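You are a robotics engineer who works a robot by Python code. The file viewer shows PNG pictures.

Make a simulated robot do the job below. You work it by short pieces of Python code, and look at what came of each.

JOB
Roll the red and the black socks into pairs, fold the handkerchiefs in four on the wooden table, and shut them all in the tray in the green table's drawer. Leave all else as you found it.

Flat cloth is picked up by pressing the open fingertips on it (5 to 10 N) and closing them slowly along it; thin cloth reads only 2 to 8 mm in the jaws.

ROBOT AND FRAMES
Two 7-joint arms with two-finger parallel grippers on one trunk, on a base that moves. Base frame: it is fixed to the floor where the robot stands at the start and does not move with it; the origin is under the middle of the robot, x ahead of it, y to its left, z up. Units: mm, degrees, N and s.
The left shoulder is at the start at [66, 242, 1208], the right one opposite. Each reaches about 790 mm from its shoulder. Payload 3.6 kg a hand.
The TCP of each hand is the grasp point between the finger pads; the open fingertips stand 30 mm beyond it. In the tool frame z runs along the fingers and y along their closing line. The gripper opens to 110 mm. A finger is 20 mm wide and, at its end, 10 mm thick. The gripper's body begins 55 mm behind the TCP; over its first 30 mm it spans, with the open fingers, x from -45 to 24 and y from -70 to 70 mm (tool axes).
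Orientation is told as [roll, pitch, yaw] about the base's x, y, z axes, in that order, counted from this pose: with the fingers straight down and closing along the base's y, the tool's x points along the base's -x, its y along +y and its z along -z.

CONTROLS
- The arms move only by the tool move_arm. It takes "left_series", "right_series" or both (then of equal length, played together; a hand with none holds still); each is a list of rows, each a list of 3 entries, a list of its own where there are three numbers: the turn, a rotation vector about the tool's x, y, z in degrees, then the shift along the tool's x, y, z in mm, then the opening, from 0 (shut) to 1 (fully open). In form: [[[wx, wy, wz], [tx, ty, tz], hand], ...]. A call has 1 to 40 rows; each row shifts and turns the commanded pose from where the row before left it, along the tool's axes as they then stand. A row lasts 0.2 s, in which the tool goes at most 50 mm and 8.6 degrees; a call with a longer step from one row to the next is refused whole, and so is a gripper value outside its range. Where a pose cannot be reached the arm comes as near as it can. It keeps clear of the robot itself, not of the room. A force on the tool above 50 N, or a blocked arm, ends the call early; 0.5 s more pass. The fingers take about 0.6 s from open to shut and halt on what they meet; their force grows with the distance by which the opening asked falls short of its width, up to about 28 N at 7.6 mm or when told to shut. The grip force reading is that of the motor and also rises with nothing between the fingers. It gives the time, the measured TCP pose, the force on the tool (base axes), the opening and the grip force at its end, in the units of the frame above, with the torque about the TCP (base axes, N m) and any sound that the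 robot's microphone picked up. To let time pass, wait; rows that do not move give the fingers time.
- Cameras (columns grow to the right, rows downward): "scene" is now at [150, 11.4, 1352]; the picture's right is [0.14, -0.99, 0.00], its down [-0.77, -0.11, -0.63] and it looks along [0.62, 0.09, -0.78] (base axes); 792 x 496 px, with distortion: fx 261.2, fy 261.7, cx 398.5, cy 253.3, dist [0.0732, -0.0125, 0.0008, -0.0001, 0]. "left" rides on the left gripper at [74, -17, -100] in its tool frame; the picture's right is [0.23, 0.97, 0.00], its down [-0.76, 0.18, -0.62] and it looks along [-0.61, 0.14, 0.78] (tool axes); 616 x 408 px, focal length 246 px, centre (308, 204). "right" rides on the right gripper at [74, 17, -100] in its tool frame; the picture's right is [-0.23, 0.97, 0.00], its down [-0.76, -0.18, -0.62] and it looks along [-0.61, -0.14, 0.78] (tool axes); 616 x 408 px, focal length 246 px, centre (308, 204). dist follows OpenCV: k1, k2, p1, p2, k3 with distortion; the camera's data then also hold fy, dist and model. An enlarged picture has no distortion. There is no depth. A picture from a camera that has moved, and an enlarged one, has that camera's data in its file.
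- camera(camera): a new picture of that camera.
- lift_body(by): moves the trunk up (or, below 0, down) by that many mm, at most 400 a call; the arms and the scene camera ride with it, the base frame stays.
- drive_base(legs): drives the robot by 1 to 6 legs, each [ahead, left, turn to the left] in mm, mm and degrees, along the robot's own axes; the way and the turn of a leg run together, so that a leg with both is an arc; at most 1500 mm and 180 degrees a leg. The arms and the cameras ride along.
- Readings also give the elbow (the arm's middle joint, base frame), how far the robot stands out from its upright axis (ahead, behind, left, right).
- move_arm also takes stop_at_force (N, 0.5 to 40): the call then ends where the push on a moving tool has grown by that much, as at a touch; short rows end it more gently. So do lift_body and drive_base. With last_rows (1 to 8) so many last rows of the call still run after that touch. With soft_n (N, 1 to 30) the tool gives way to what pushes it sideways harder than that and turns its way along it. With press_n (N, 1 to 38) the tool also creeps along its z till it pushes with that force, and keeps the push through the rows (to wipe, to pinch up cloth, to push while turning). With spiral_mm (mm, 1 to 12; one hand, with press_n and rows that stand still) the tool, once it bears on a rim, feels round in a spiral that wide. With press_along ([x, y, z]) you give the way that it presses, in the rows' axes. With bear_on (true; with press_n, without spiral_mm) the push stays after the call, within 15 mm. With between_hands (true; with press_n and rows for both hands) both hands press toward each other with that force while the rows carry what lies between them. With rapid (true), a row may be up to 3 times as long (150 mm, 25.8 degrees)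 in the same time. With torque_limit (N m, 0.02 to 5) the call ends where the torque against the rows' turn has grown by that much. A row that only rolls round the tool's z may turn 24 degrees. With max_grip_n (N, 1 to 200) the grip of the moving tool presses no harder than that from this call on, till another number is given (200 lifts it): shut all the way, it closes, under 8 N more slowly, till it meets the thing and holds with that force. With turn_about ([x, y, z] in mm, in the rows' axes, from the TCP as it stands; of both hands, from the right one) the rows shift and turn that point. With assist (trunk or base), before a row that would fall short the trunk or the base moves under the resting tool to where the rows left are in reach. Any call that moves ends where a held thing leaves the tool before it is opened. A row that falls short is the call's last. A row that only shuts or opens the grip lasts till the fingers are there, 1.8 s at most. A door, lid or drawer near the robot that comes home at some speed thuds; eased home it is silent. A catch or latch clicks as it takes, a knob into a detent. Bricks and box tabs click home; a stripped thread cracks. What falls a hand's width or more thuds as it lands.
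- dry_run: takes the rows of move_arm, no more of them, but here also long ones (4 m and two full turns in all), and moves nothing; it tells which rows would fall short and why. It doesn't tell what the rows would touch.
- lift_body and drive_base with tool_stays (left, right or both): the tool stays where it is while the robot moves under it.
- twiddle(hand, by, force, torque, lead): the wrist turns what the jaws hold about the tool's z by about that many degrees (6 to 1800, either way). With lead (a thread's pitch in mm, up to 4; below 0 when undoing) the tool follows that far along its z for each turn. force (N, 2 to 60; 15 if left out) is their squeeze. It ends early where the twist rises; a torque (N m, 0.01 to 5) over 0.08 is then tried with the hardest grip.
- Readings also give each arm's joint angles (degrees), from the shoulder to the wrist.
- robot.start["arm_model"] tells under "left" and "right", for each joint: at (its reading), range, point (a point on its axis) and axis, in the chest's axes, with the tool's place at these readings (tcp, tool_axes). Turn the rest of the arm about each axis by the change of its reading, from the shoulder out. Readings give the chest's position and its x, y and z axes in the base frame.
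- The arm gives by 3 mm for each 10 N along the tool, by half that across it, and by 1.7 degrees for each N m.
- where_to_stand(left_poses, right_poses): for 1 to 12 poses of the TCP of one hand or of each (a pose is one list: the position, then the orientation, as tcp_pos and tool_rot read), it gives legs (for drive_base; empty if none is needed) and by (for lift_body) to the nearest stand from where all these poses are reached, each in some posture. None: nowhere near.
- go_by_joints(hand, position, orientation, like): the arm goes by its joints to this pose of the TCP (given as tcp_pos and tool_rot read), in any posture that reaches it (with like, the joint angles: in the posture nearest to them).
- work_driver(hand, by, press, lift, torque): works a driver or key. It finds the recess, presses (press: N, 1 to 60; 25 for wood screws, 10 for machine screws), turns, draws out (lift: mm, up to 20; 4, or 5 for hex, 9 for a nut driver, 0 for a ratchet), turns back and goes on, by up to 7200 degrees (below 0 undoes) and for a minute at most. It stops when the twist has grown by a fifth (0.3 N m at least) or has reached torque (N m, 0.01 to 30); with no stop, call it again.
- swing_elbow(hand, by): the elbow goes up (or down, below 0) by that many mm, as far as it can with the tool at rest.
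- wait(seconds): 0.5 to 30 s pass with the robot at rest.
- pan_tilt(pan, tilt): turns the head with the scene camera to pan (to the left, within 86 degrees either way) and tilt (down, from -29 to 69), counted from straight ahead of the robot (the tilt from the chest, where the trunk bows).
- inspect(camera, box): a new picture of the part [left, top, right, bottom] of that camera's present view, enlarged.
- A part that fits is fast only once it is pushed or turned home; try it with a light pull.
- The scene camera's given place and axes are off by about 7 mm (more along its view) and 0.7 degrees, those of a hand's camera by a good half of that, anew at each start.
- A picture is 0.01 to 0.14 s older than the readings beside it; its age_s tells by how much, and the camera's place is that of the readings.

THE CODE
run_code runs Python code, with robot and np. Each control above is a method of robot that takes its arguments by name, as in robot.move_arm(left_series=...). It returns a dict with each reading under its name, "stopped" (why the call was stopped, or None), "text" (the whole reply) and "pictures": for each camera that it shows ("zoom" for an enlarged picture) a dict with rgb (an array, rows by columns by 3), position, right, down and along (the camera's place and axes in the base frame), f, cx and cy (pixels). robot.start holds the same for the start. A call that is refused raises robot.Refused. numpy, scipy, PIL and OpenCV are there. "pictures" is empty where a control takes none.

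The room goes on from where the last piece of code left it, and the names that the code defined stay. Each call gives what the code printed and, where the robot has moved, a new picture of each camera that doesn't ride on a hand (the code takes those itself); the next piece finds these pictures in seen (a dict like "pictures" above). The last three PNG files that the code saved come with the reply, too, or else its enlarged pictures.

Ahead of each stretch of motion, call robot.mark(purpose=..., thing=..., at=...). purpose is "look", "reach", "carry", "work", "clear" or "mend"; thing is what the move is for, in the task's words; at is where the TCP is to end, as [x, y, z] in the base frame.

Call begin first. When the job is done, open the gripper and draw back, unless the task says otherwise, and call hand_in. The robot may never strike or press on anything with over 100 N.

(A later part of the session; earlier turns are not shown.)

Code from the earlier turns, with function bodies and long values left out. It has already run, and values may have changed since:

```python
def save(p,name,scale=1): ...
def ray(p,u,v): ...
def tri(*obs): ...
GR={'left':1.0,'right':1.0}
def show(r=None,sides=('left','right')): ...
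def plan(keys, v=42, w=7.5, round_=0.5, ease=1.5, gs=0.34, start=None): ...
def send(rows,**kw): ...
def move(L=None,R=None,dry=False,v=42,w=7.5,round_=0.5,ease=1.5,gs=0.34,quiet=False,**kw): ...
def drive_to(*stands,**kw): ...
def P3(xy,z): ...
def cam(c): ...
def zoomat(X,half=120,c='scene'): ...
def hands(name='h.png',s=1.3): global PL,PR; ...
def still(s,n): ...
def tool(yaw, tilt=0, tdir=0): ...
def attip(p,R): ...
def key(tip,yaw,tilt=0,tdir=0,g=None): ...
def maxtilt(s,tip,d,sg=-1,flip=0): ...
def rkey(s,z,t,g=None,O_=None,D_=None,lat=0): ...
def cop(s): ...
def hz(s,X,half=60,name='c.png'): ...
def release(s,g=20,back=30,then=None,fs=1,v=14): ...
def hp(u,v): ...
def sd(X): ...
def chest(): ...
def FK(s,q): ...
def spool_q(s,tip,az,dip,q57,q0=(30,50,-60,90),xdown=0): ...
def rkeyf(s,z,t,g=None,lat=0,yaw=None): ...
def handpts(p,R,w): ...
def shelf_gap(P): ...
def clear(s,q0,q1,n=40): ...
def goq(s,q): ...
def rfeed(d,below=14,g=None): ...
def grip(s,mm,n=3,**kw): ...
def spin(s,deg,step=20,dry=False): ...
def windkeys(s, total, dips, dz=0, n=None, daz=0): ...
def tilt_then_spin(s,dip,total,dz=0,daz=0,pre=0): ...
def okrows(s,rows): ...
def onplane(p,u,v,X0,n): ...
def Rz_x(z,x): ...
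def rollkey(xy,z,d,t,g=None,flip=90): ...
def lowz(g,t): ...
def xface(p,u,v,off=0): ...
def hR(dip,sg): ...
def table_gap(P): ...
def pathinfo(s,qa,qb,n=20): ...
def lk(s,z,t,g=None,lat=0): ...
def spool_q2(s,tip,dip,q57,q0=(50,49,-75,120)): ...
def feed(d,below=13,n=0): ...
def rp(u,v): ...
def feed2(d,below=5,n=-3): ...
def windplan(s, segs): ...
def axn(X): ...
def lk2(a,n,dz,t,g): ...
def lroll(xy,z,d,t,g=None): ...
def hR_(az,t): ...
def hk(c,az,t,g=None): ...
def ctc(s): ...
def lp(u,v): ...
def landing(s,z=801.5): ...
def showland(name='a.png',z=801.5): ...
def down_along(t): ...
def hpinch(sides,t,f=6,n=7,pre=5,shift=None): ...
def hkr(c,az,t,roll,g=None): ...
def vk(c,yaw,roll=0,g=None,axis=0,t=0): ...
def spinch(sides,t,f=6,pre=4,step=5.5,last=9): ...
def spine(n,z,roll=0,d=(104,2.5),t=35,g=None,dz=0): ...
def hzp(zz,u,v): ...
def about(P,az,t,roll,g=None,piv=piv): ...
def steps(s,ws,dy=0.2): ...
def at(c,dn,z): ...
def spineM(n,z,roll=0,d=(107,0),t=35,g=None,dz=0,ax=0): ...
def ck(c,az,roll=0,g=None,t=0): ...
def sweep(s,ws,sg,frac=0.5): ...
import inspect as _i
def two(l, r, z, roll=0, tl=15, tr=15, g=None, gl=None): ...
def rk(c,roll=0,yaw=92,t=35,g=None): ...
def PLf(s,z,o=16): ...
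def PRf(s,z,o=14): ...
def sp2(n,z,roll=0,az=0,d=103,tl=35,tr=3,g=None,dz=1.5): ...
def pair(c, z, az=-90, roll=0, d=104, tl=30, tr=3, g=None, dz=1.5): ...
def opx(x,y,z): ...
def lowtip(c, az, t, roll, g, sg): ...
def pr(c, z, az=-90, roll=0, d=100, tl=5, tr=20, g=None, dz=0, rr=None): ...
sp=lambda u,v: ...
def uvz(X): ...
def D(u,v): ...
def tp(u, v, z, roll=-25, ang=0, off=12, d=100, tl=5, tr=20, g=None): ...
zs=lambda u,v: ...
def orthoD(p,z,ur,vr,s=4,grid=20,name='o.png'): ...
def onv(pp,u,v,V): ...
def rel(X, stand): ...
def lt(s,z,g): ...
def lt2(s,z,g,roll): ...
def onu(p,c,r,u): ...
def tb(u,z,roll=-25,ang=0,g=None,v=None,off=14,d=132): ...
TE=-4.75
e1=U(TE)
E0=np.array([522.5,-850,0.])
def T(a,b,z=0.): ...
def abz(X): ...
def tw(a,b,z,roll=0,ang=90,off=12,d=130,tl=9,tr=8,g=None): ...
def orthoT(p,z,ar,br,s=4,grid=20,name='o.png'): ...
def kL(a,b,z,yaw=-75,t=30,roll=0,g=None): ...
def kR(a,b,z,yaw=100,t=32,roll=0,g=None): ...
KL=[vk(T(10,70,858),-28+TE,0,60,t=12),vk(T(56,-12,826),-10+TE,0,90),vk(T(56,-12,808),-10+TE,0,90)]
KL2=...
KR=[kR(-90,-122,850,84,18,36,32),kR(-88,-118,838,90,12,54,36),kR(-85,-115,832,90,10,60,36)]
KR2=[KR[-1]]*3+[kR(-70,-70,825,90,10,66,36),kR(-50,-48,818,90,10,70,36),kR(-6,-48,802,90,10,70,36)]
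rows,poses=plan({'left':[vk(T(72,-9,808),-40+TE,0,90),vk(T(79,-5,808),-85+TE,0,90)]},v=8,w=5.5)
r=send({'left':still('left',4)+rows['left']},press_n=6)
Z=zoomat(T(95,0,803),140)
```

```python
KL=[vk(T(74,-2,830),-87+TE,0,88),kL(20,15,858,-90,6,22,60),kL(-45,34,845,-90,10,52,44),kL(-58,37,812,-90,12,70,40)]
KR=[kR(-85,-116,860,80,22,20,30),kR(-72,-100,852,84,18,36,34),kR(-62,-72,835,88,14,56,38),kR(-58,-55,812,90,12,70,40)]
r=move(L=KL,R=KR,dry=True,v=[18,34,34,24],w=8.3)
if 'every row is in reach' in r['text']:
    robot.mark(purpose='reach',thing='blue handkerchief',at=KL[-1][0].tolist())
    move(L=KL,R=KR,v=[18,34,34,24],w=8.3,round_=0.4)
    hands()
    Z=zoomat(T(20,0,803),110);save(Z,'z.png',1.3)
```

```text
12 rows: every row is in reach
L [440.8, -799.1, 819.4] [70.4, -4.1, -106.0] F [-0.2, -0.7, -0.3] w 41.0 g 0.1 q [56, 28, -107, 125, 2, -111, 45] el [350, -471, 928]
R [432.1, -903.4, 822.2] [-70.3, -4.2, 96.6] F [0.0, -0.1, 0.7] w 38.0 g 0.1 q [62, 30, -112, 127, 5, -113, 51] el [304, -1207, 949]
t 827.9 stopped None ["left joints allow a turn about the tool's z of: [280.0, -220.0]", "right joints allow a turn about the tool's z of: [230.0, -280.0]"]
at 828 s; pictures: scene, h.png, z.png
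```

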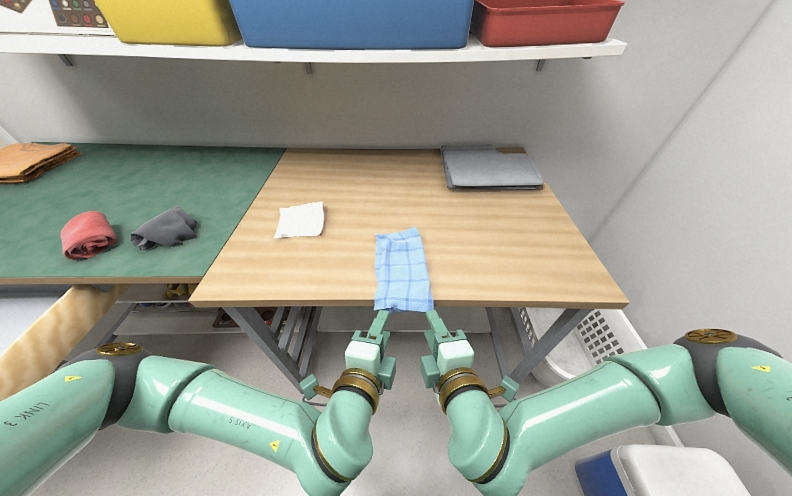

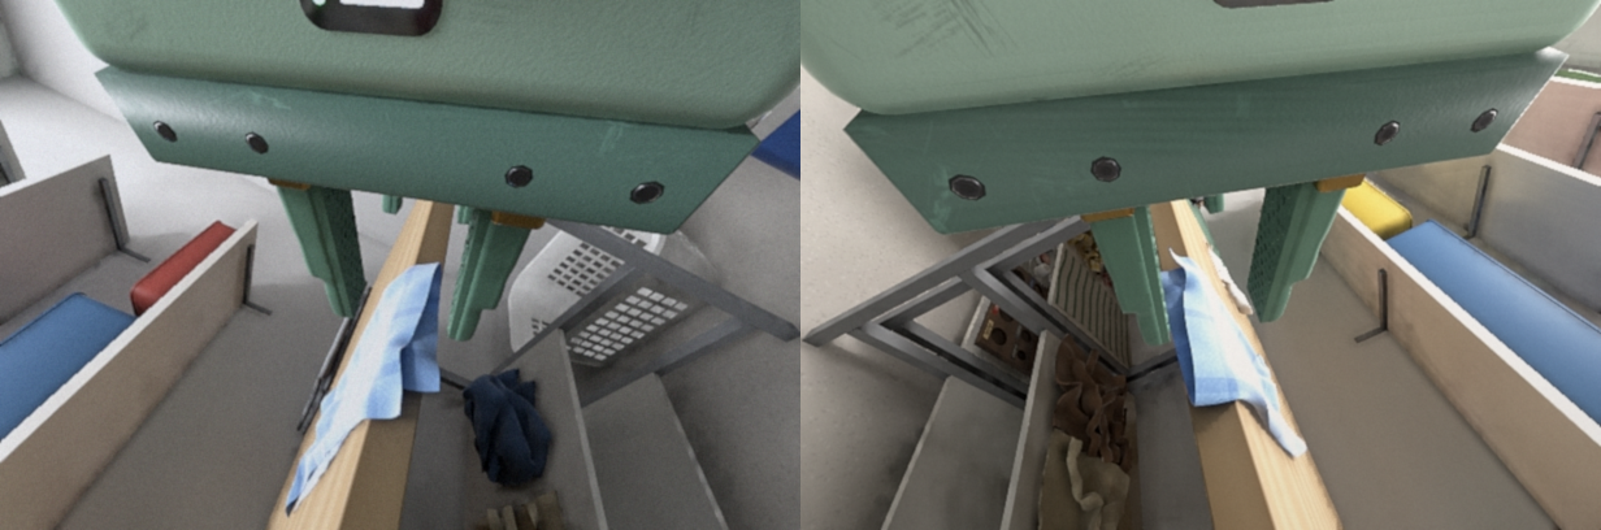

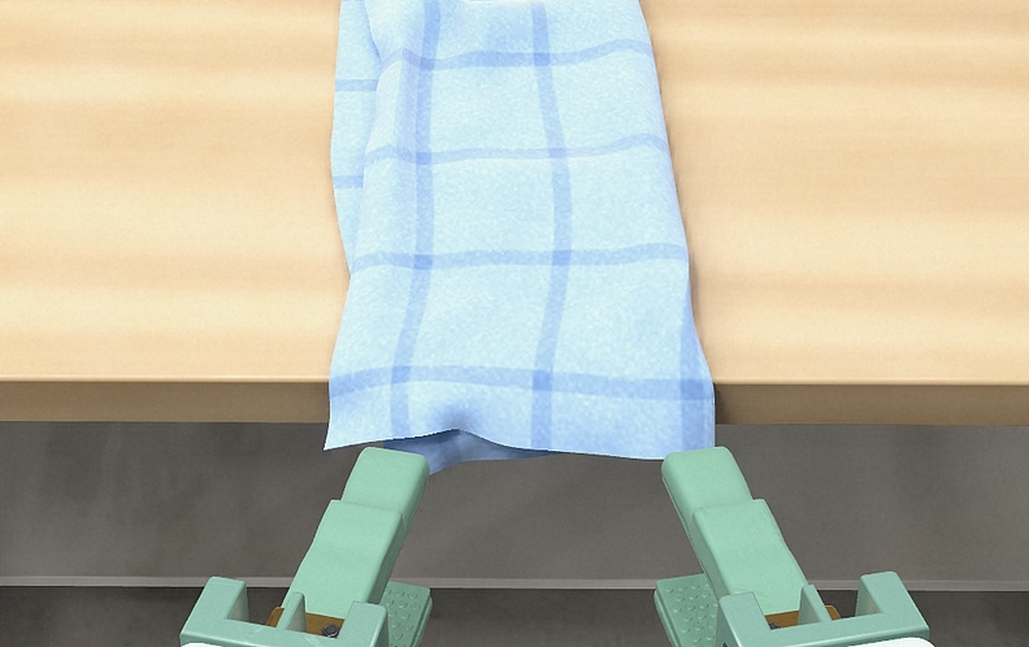

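```python
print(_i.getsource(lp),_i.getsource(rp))
X,e=tri(lp(402,417),(Z,325/1.3,449/1.3));print('top corner',abz(X),e)
X,e=tri(rp(1194,404),(Z,715/1.3,457/1.3));print('loop end',abz(X),e)
X,e=tri(lp(440,262),rp(1194,404));print('loop end (hands)',abz(X),e)
X,e=tri(lp(402,417),rp(1171,248));print('top corner (hands)',abz(X),e)
X,e=tri(lp(440,390),rp(1160,272));print('bottom corner (hands)',abz(X),e)
def ona(o3,a):
    o,w=ray(*o3);t=(a-(o-E0)@e1)/(w@e1);return abz(o+t*w)
for a_ in (-5,0,5):
    print(a_,ona(lp(333,520),a_),ona(lp(402,520),a_),ona(rp(1285,520),a_),ona(rp(1213,520),a_))
```

```text
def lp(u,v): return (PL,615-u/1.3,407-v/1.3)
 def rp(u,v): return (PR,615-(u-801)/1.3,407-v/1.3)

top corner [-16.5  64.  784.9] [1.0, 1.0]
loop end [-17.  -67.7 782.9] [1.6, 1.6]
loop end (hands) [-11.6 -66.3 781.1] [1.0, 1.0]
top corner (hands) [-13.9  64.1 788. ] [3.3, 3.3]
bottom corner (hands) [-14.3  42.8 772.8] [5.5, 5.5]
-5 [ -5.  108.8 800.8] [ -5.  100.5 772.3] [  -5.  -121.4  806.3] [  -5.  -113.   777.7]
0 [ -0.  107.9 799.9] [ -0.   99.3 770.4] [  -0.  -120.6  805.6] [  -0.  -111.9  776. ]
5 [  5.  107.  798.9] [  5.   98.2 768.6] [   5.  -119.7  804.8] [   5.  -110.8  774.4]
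at 828 s; pictures: none, as the robot has not moved
```

```python
KL=[kL(-42,37,790,-90,12,90,56),kL(-7.5,36,790,-90,12,90,56)]
KR=[kR(-42,-56,790,90,12,90,56),kR(-7.5,-55,790,90,12,90,56)]
KL2=[kL(-7.5,36,802,-90,12,90,14),kL(-7.5,36,802.5,-90,12,90,0)]
KR2=[kR(-7.5,-55,802,90,12,90,14),kR(-7.5,-55,802.5,90,12,90,0)]
r=move(L=KL+KL2,R=KR+KR2,dry=True,v=14)
if 'every row is in reach' in r['text']:
    robot.mark(purpose='reach',thing='blue handkerchief',at=KL2[-1][0].tolist())
    move(L=KL,R=KR,v=14,round_=0.3,quiet=True)
    Zl=hz('left',T(-8,36,790),45,'l.png');Zr=hz('right',T(-8,-55,790),45,'r.png')
    Z=zoomat(T(0,-5,800),70);save(Z,'z.png',1.3);show()
```

```text
9 rows: every row is in reach
L [489.1, -804.8, 789.9] [90.0, 0.1, -106.9] F [-0.5, -0.9, -0.3] w 55.8 g 0.0 q [58, 23, -114, 102, -20, -107, 57] el [357, -497, 923]
R [481.7, -909.1, 790.1] [-89.9, -0.1, 97.3] F [0.1, 0.0, 0.5] w 56.0 g 0.0 q [62, 24, -119, 104, -16, -111, 62] el [311, -1181, 939]
t 829.7 stopped None ["left joints allow a turn about the tool's z of: [270.0, -150.0]", "right joints allow a turn about the tool's z of: [150.0, -270.0]"]
at 830 s; pictures: scene, l.png, r.png, z.png
```

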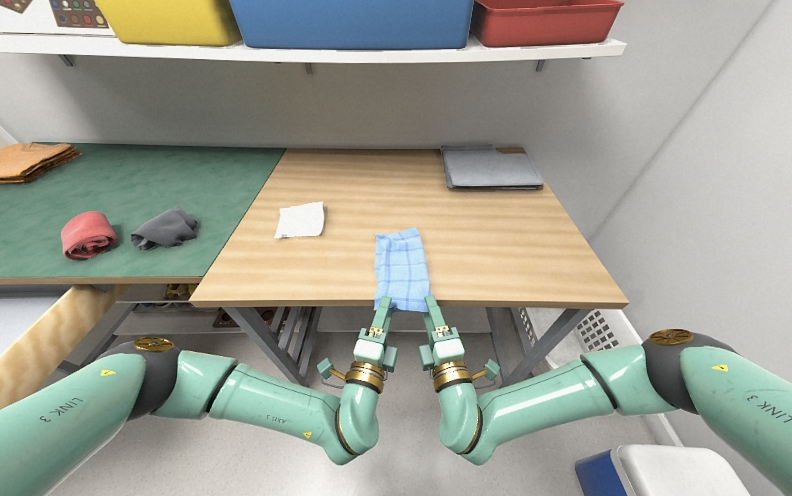

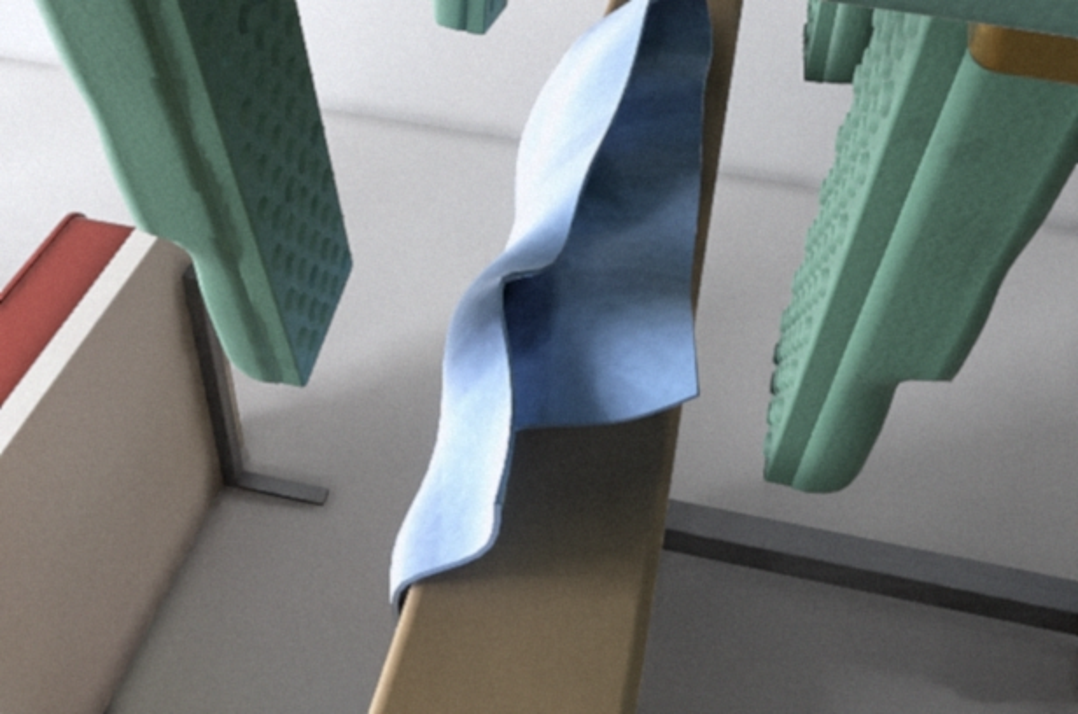

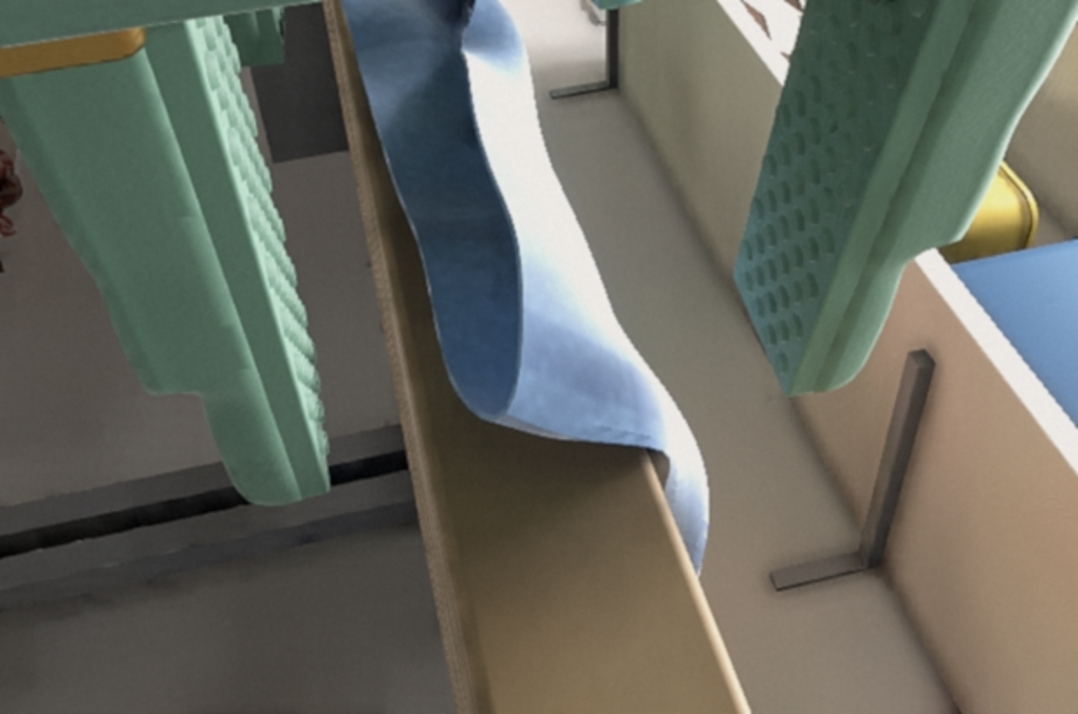

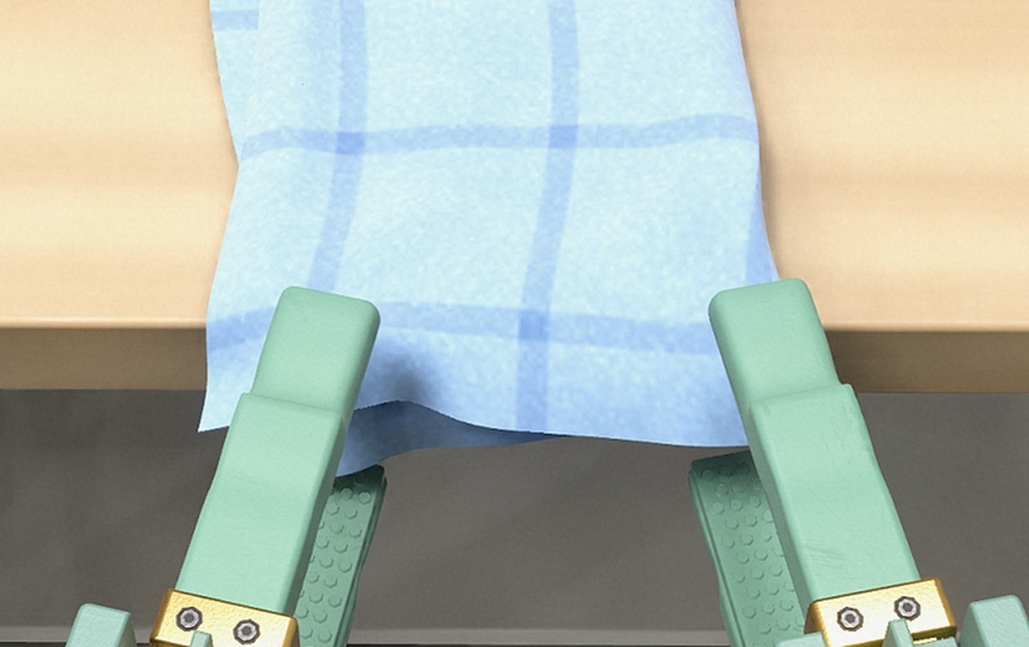

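```python
KL2=[kL(-6.5,36,801,-90,12,90,16),kL(-6.5,36,803,-90,12,90,0)]
KR2=[kR(-6.5,-55,801,90,12,90,16),kR(-6.5,-55,803,90,12,90,0)]
rows,poses=plan({'left':KL2,'right':KR2},v=14,gs=0.1,ease=0.5)
for s_ in rows: rows[s_]+=[[[0,0,0],[0,0,0],0]]
r=send(rows);show(r)
Zl=hz('left',T(-8,36,803),35,'l.png');Zr=hz('right',T(-8,-55,803),35,'r.png')
Z=zoomat(T(0,-5,800),70);save(Z,'z.png',1.3)
```

```text
L [490.6, -804.6, 803.5] [89.8, 0.1, -106.6] F [-0.3, -1.0, -0.3] w 2.2 g 19.8 q [58, 24, -113, 105, -18, -108, 55] el [359, -493, 927]
R [480.9, -907.9, 803.4] [-90.3, 0.5, 97.3] F [0.1, 0.1, 0.2] w 9.5 g 27.7 q [62, 25, -118, 107, -16, -111, 60] el [312, -1185, 942]
t 831.4 stopped None ["left joints allow a turn about the tool's z of: [270.0, -160.0]", "right joints allow a turn about the tool's z of: [160.0, -270.0]"]
at 831 s; pictures: scene, l.png, r.png, z.png
```

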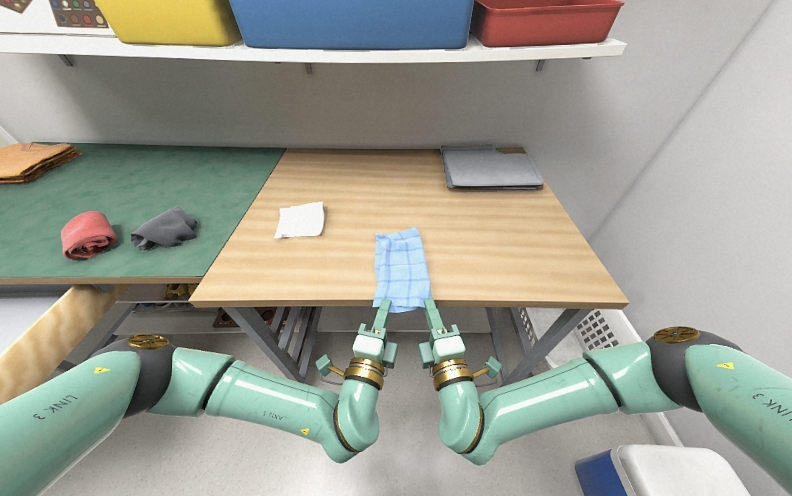

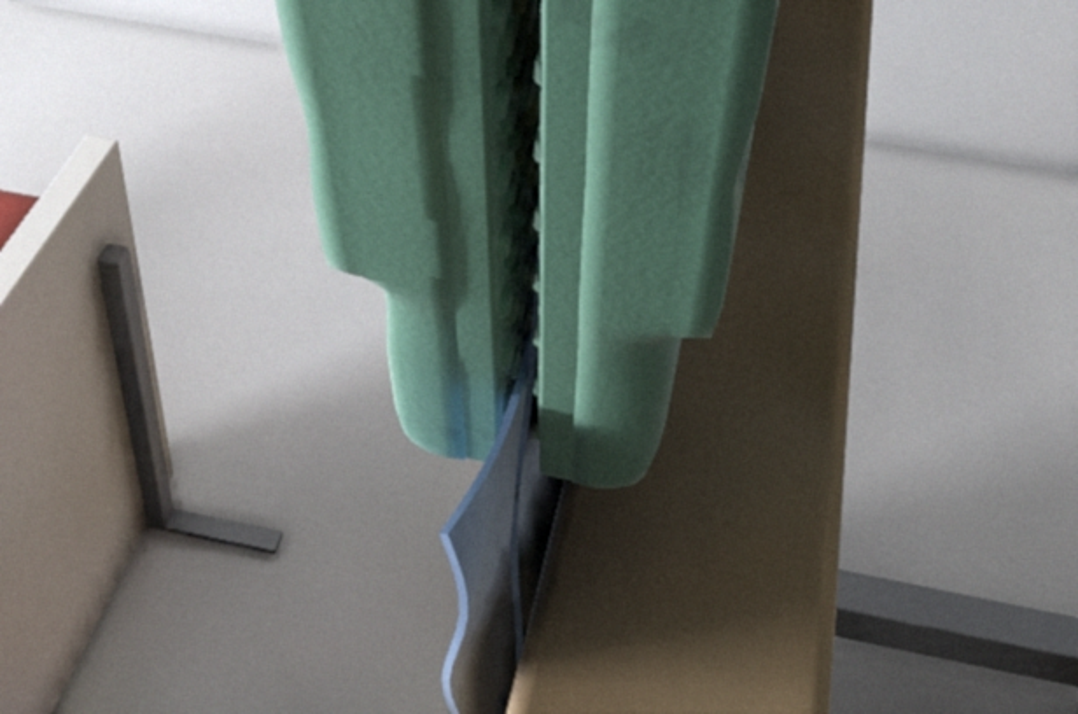

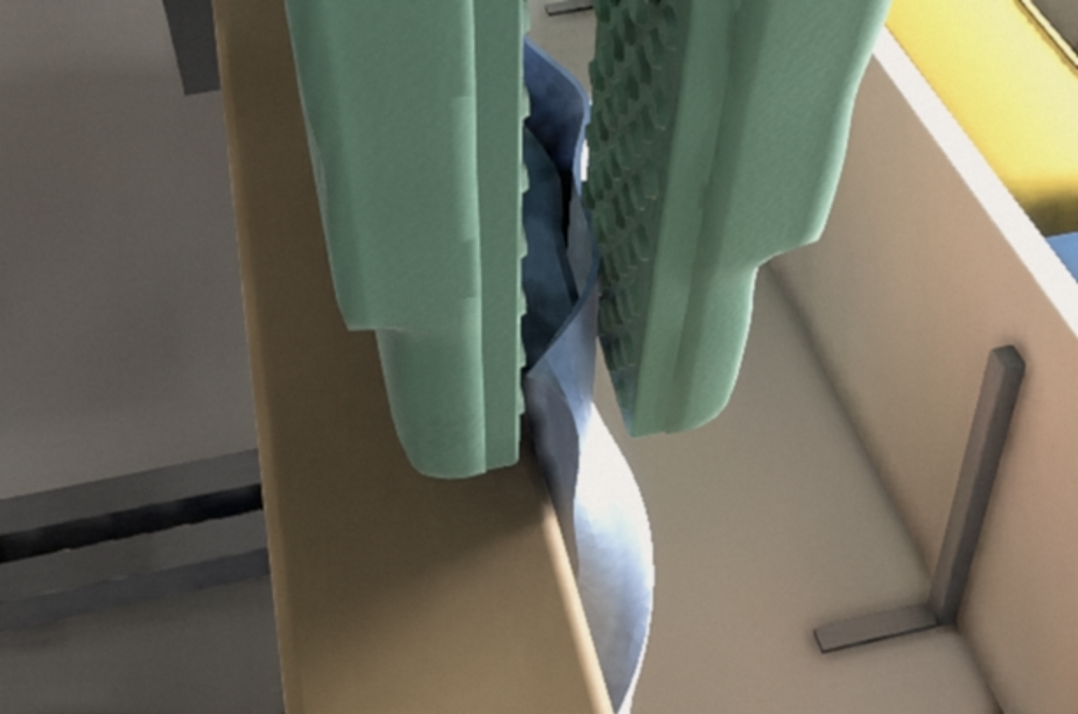

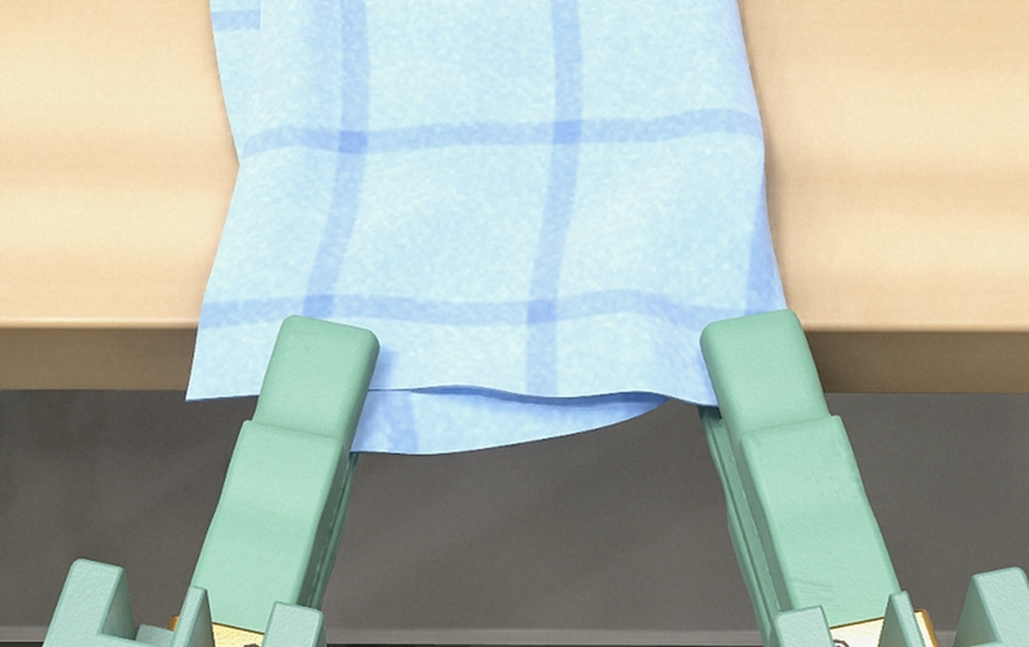

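```python
robot.mark(purpose='mend',thing='blue handkerchief',at=kR(-16,-56,808,90,12,90)[0].tolist())
GR['right']=9.5/110
move(R=[kR(-7,-55,808,90,12,90,24),kR(-16,-56,809,90,12,90,24),kR(-16,-56,801,90,12,90,30)],v=6,gs=0.12,round_=0.2)
Zr=hz('right',T(-8,-55,800),35,'r.png')
Z=zoomat(T(0,-5,800),70);save(Z,'z.png',1.3)
```

```text
R [472.0, -908.0, 800.5] [-89.9, -0.1, 97.0] F [0.2, -0.2, 0.5] w 28.5 g 0.0 q [61, 25, -118, 108, -15, -113, 61] el [309, -1185, 938]
t 832.8 stopped None ["right joints allow a turn about the tool's z of: [160.0, -270.0]"]
at 833 s; pictures: scene, r.png, z.png
```

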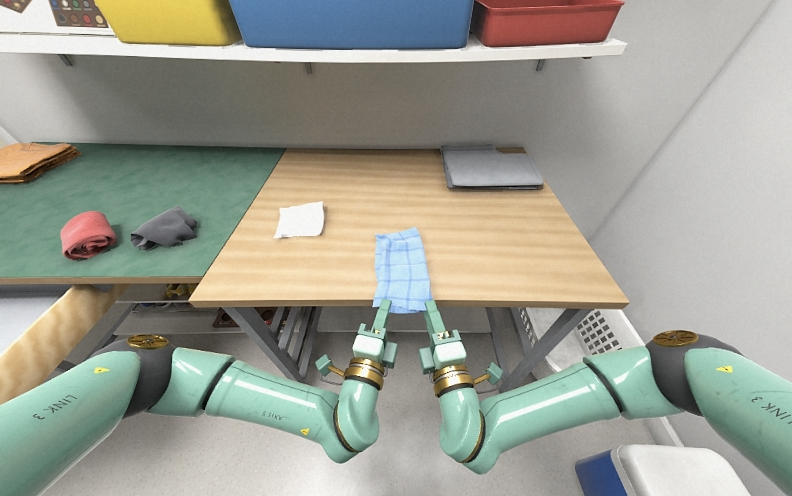

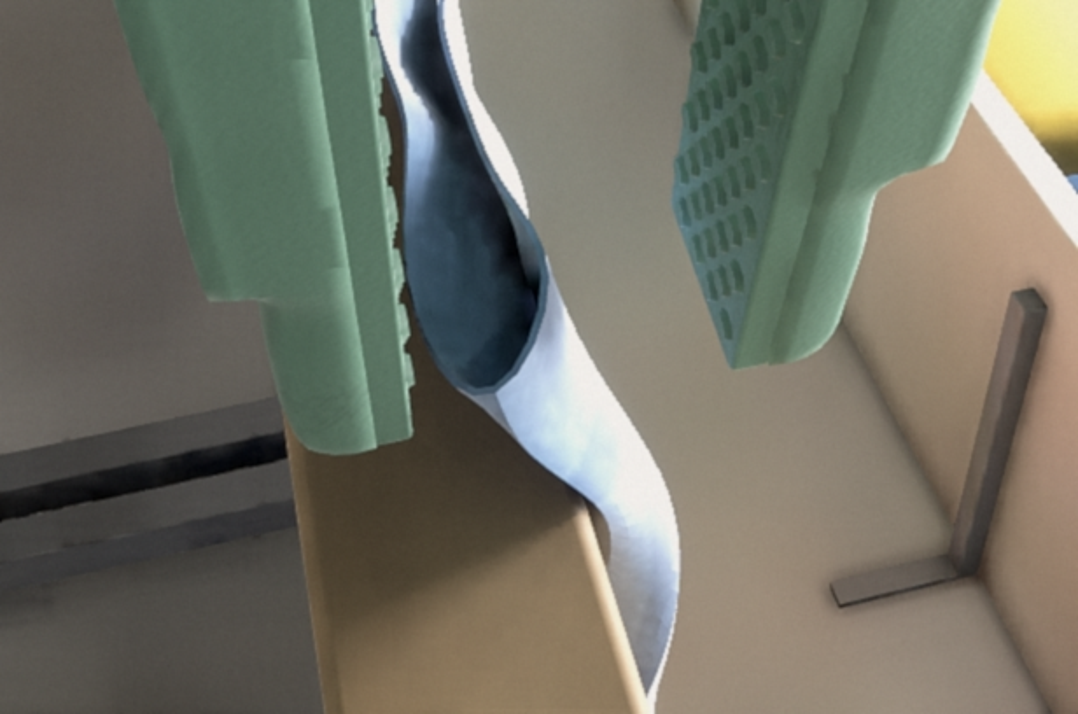

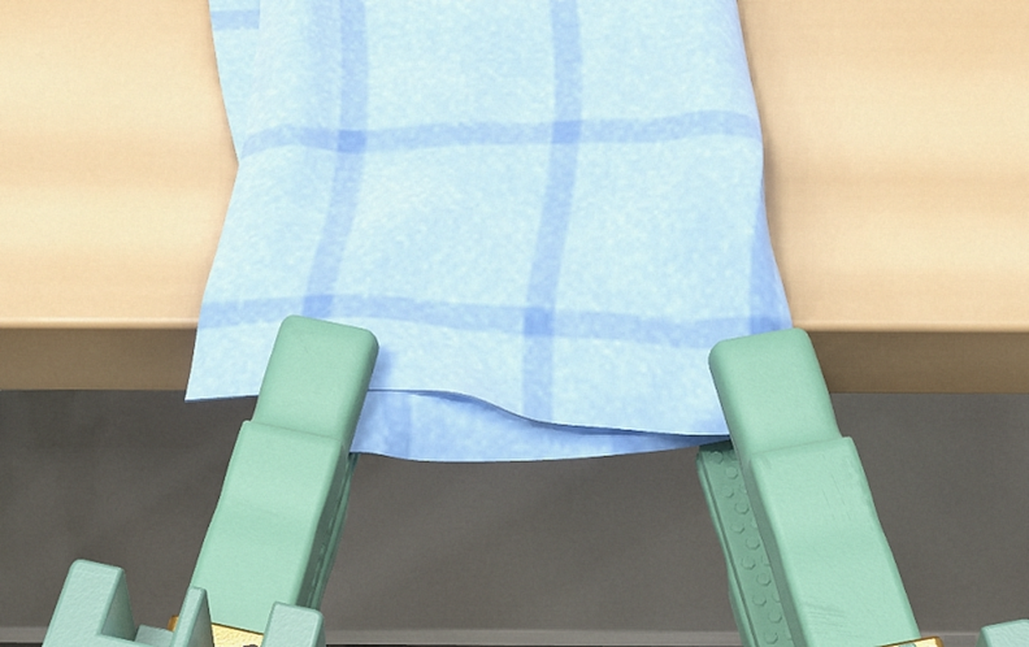

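```python
robot.mark(purpose='mend',thing='blue handkerchief',at=kR(-11,-56,803,90,12,90)[0].tolist())
rows,poses=plan({'right':[kR(-14,-57,796,90,12,90,32),kR(-7,-56,796,90,12,90,32),kR(-10,-56,802,90,12,90,12),kR(-11,-56,803,90,12,90,0)]},v=6,gs=0.08,ease=0.5,round_=0.2)
rows['right']+=[[[0,0,0],[0,0,0],0]]
r=send(rows);show(r)
Zr=hz('right',T(-8,-55,803),35,'r.png')
Z=zoomat(T(0,-5,800),70);save(Z,'z.png',1.3)
```

```text
L [490.6, -804.7, 803.4] [89.9, 0.1, -106.6] F [-0.3, -0.9, -0.2] w 2.2 g 21.0 q [58, 24, -113, 105, -18, -108, 55] el [359, -493, 927]
R [477.4, -908.5, 803.2] [-90.0, -0.1, 97.4] F [0.2, 0.1, 0.6] w 8.5 g 27.1 q [62, 26, -118, 108, -15, -112, 60] el [311, -1186, 942]
t 834.7 stopped None ["right joints allow a turn about the tool's z of: [160.0, -270.0]"]
at 835 s; pictures: scene, r.png, z.png
```

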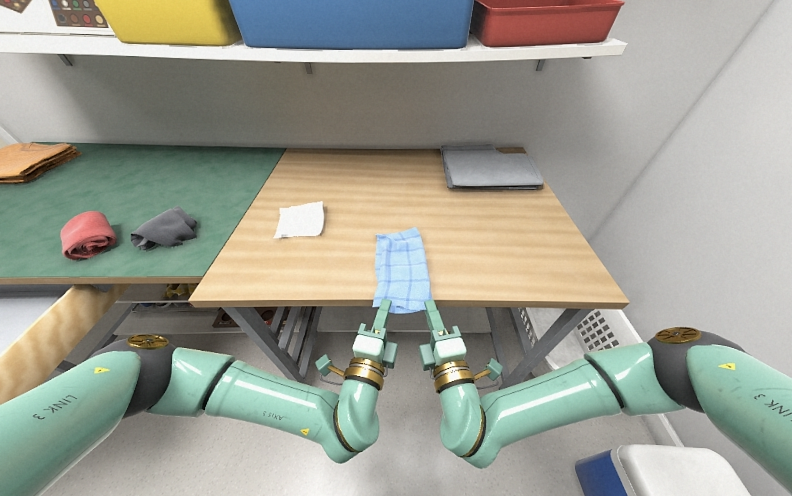

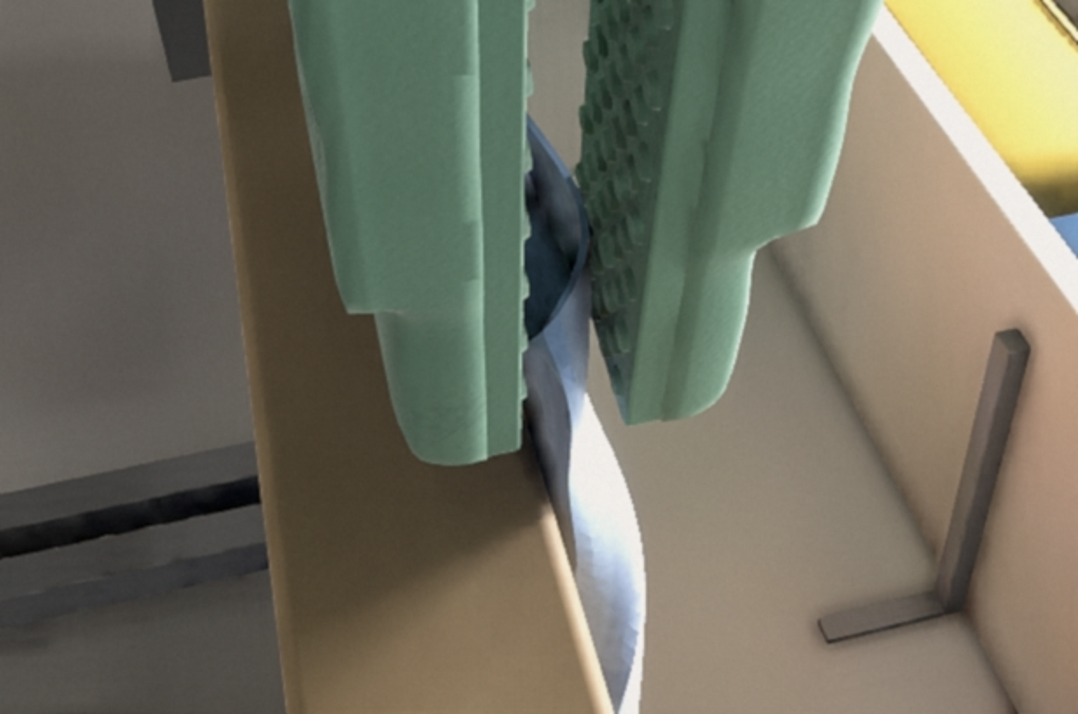

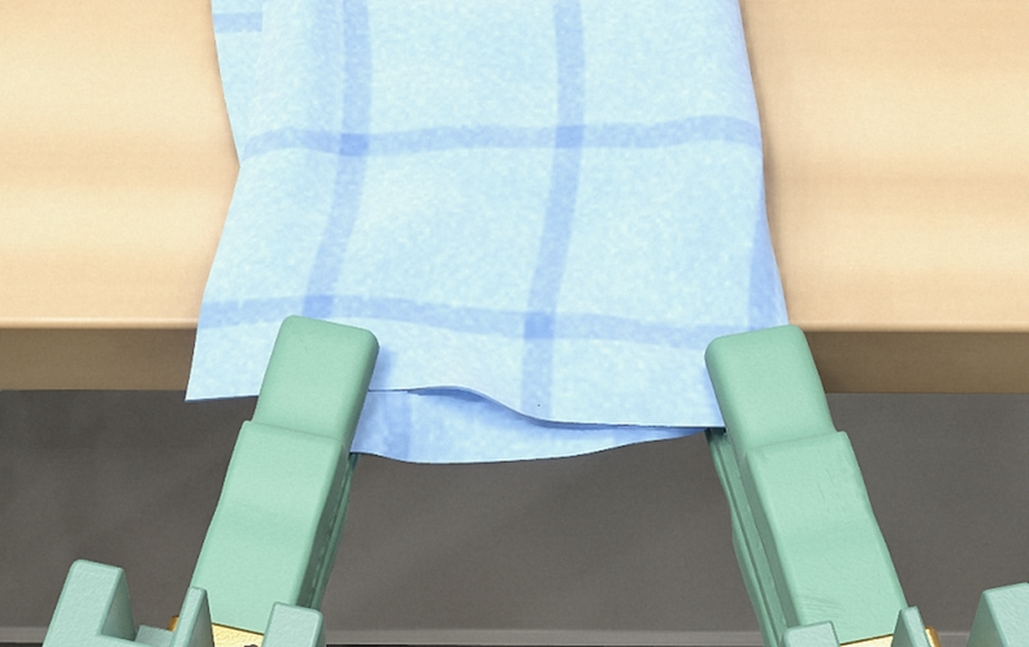

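```python
def sd(a,z,roll,b=-10,d=92,da=-4,t=12,g=None,dz=0):
    # the strip's end in both hands; da: the right tips stand that much nearer along the fingers
    r_=np.radians(roll)
    return kL(a,b+d/2,z,-90,t,roll,g),kR(a+da*np.sin(r_),b-d/2,z-da*np.cos(r_)+dz,90,t,roll,g)
K=[sd(-16,835,80),sd(-40,920,52),sd(-50,1000,26),sd(-48,1035,12)]
K2=[sd(-35,1000,4),sd(20,958,0),sd(80,915,2),sd(135,882,6),sd(170,875,10),sd(140,895,20),sd(90,897,35),sd(35,862,60),sd(-5,825,85)]
r=move(L=[k[0] for k in K+K2],R=[k[1] for k in K+K2],dry=True,v=30)
if 'every row is in reach' in r['text']:
    robot.mark(purpose='work',thing='blue handkerchief',at=K[-1][0][0].tolist())
    move(L=[k[0] for k in K],R=[k[1] for k in K],v=[14,28,28,22])
    hands()
    Z=zoomat(T(-45,-10,920),150);save(Z,'z.png',1.4)
```

```text
32 rows: every row is in reach
L [471.9, -803.3, 1064.0] [12.2, -11.8, -97.5] F [-0.2, -0.5, -0.4] w 2.2 g 21.0 q [94, 23, -61, 117, 132, -132, 46] el [446, -503, 1114]
R [463.3, -907.9, 1067.5] [-12.1, -11.7, 87.9] F [0.6, 0.1, 0.3] w 2.2 g 9.4 q [100, 29, -66, 119, 131, -122, 39] el [376, -1209, 1143]
t 838.0 stopped None ["left joints allow a turn about the tool's z of: [240.0, -200.0]", "right joints allow a turn about the tool's z of: [200.0, -240.0]"]
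at 839 s; pictures: scene, h.png, z.png
```

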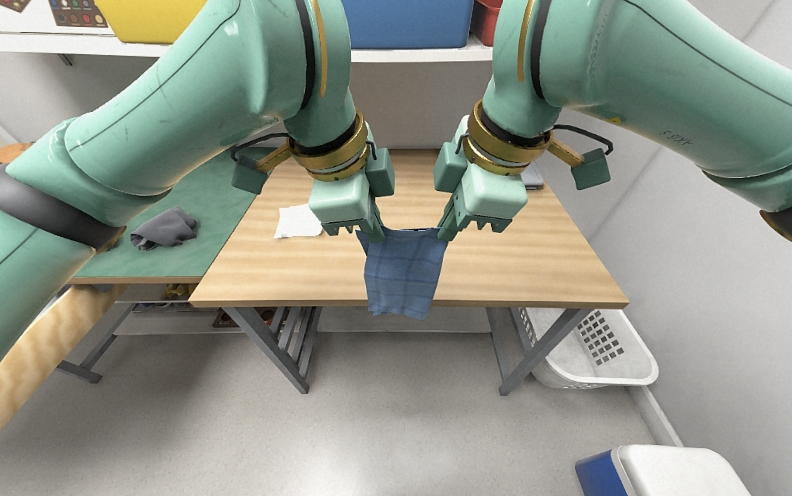

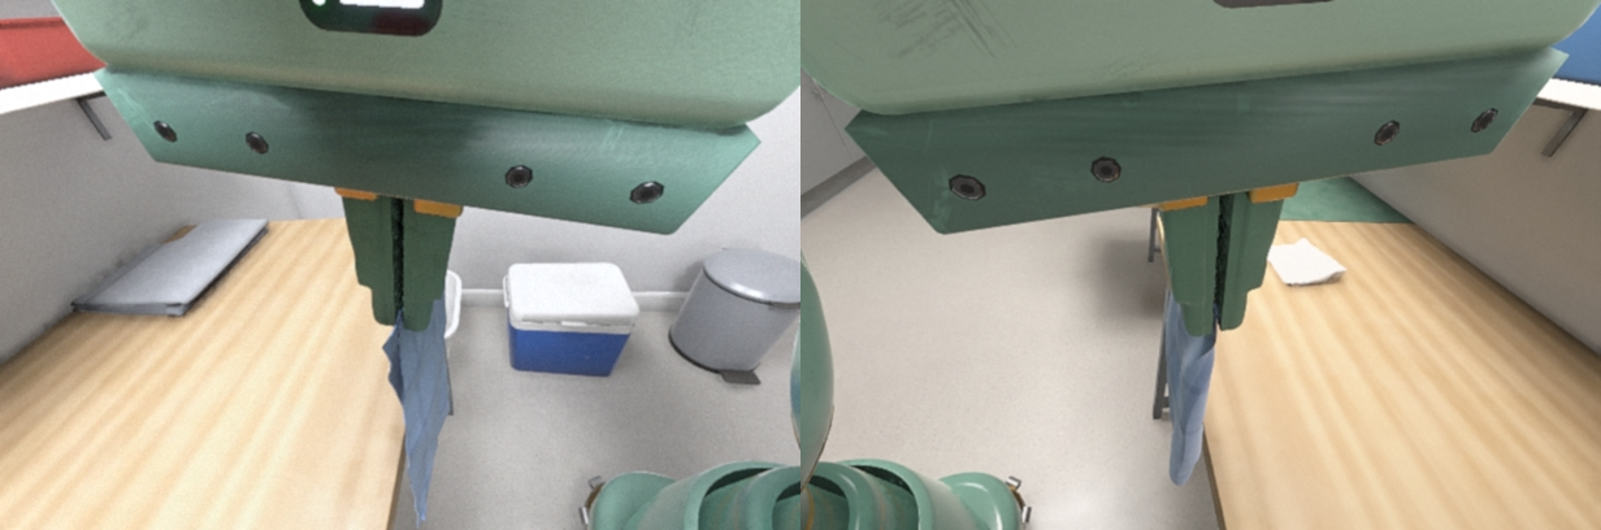

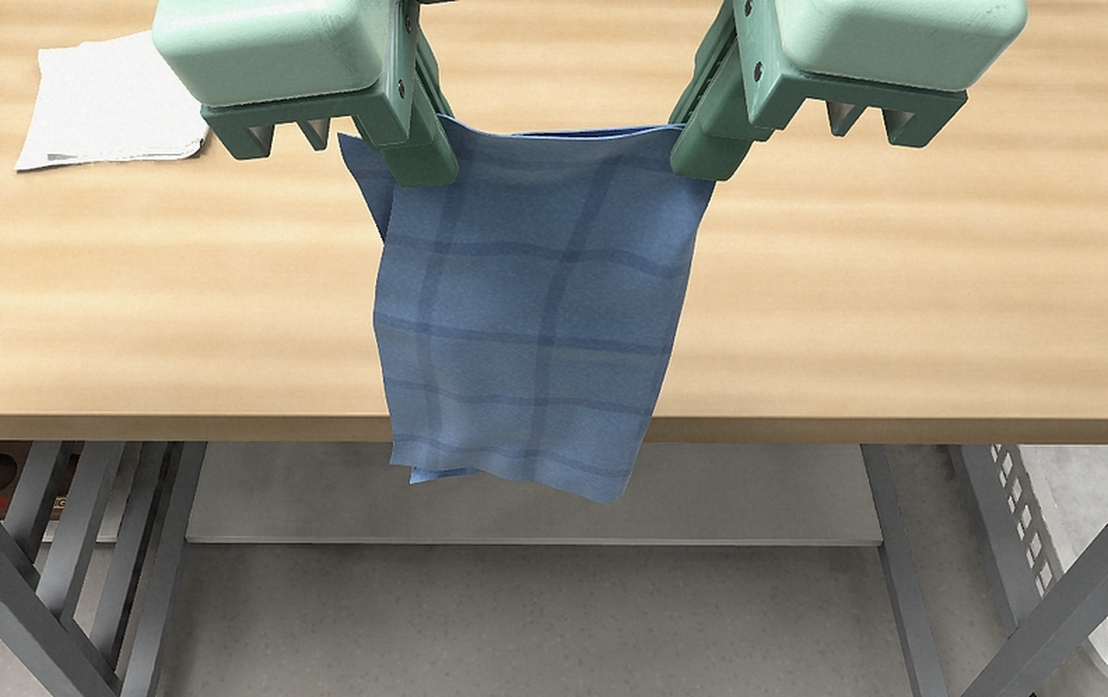

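```python
K=[sd(-36,990,4),sd(20,955,0),sd(80,912,0),sd(135,880,4)]
robot.mark(purpose='work',thing='blue handkerchief',at=K[-1][0][0].tolist())
move(L=[k[0] for k in K],R=[k[1] for k in K],v=[24,24,22,20])
hands()
Z=zoomat(T(60,-10,803),110);orthoT(Z,803,(-70,200),(-120,110),s=3.4)
```

```text
L [659.1, -817.8, 909.2] [4.2, -11.9, -95.6] F [-0.2, 0.1, -0.5] w 2.2 g 20.3 q [75, 3, -44, 61, 93, -122, -8] el [431, -602, 1019]
R [649.1, -923.6, 913.6] [-4.1, -11.9, 85.9] F [0.4, -0.2, 0.3] w 2.2 g 9.5 q [81, 11, -58, 64, 103, -114, -9] el [395, -1118, 1044]
t 842.1 stopped None ["left joints allow a turn about the tool's z of: [160.0, -180.0]", "right joints allow a turn about the tool's z of: [180.0, -160.0]"]
at 843 s; pictures: scene, h.png, o.png
```

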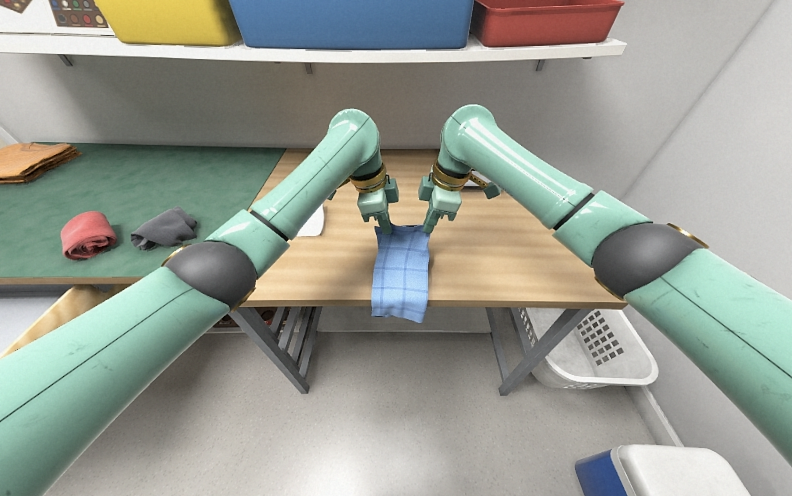

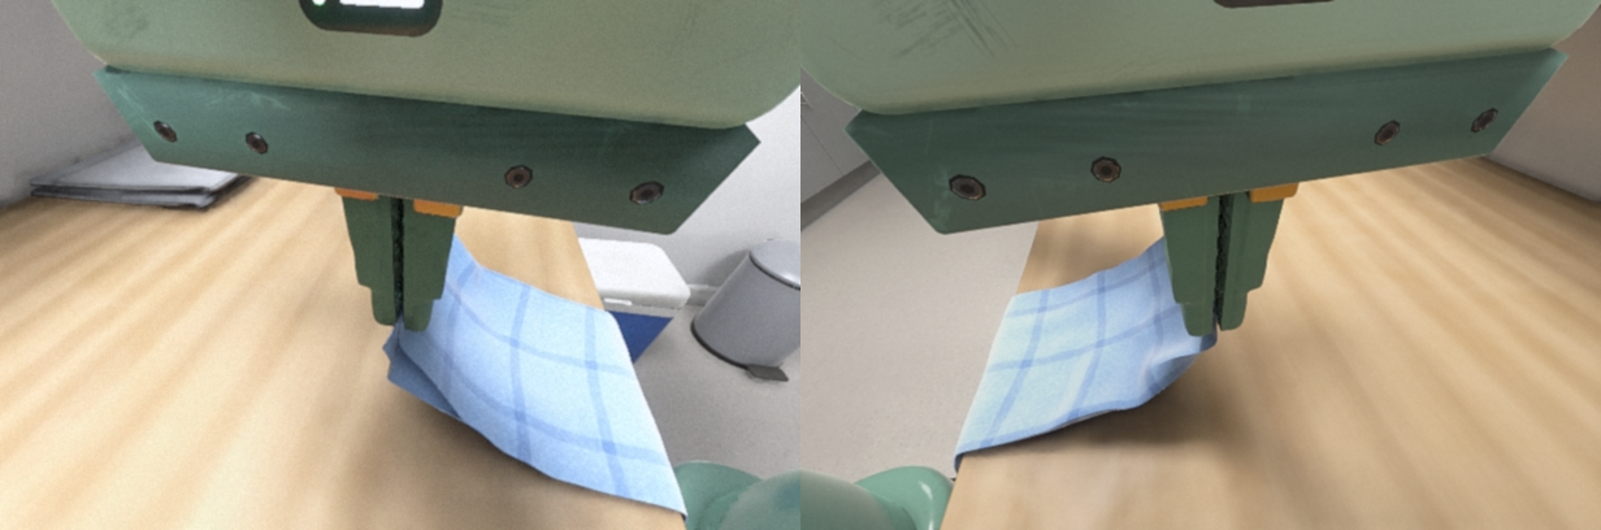

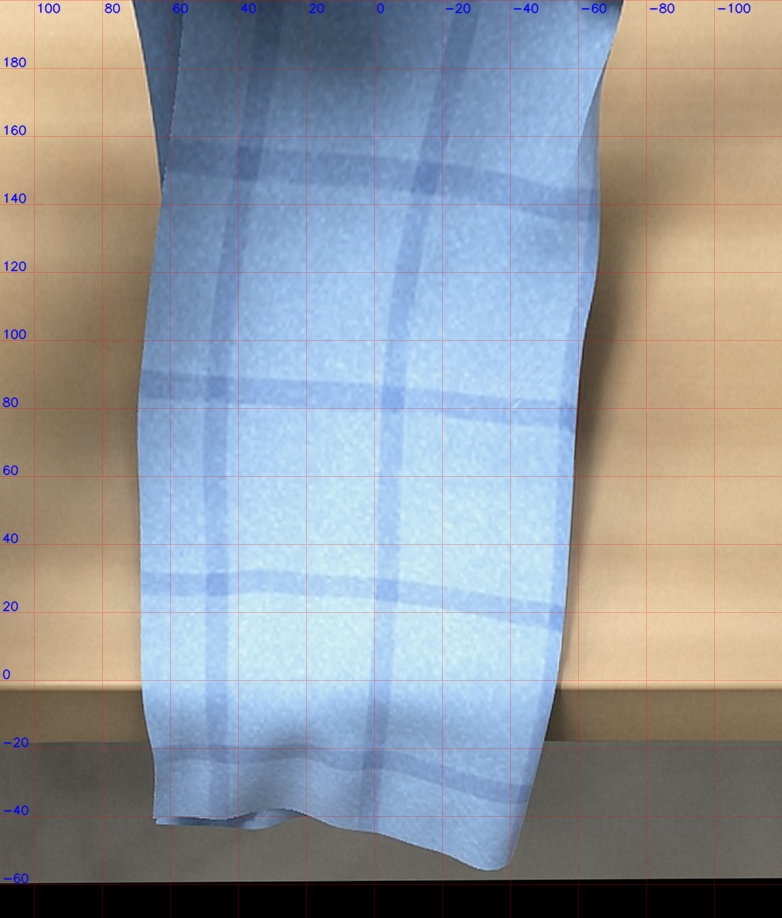

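```python
KL=[kL(168,40,868,-90,12,6)];KR=[kR(177,-52,871,90,12,6)]
r=move(L=KL,R=KR,dry=True,v=12)
if 'every row is in reach' in r['text']:
    robot.mark(purpose='work',thing='blue handkerchief',at=KL[-1][0].tolist())
    move(L=KL,R=KR,v=12)
    hands()
    Z=zoomat(T(60,0,803),110);orthoT(Z,803,(-70,200),(-110,120),s=3.4)
```

```text
6 rows: every row is in reach
L [690.9, -818.0, 897.2] [6.1, -11.8, -96.1] F [-0.2, 0.2, -0.3] w 2.2 g 20.0 q [78, 0, -44, 48, 85, -113, -21] el [435, -622, 1036]
R [691.4, -922.2, 900.9] [-6.3, -12.0, 86.5] F [0.5, 0.2, 0.3] w 2.2 g 9.8 q [84, 4, -57, 45, 95, -105, -23] el [405, -1078, 1059]
t 844.3 stopped None ["left joints allow a turn about the tool's z of: [150.0, -190.0]", "right joints allow a turn about the tool's z of: [190.0, -140.0]"]
at 844 s; pictures: scene, h.png, o.png
```

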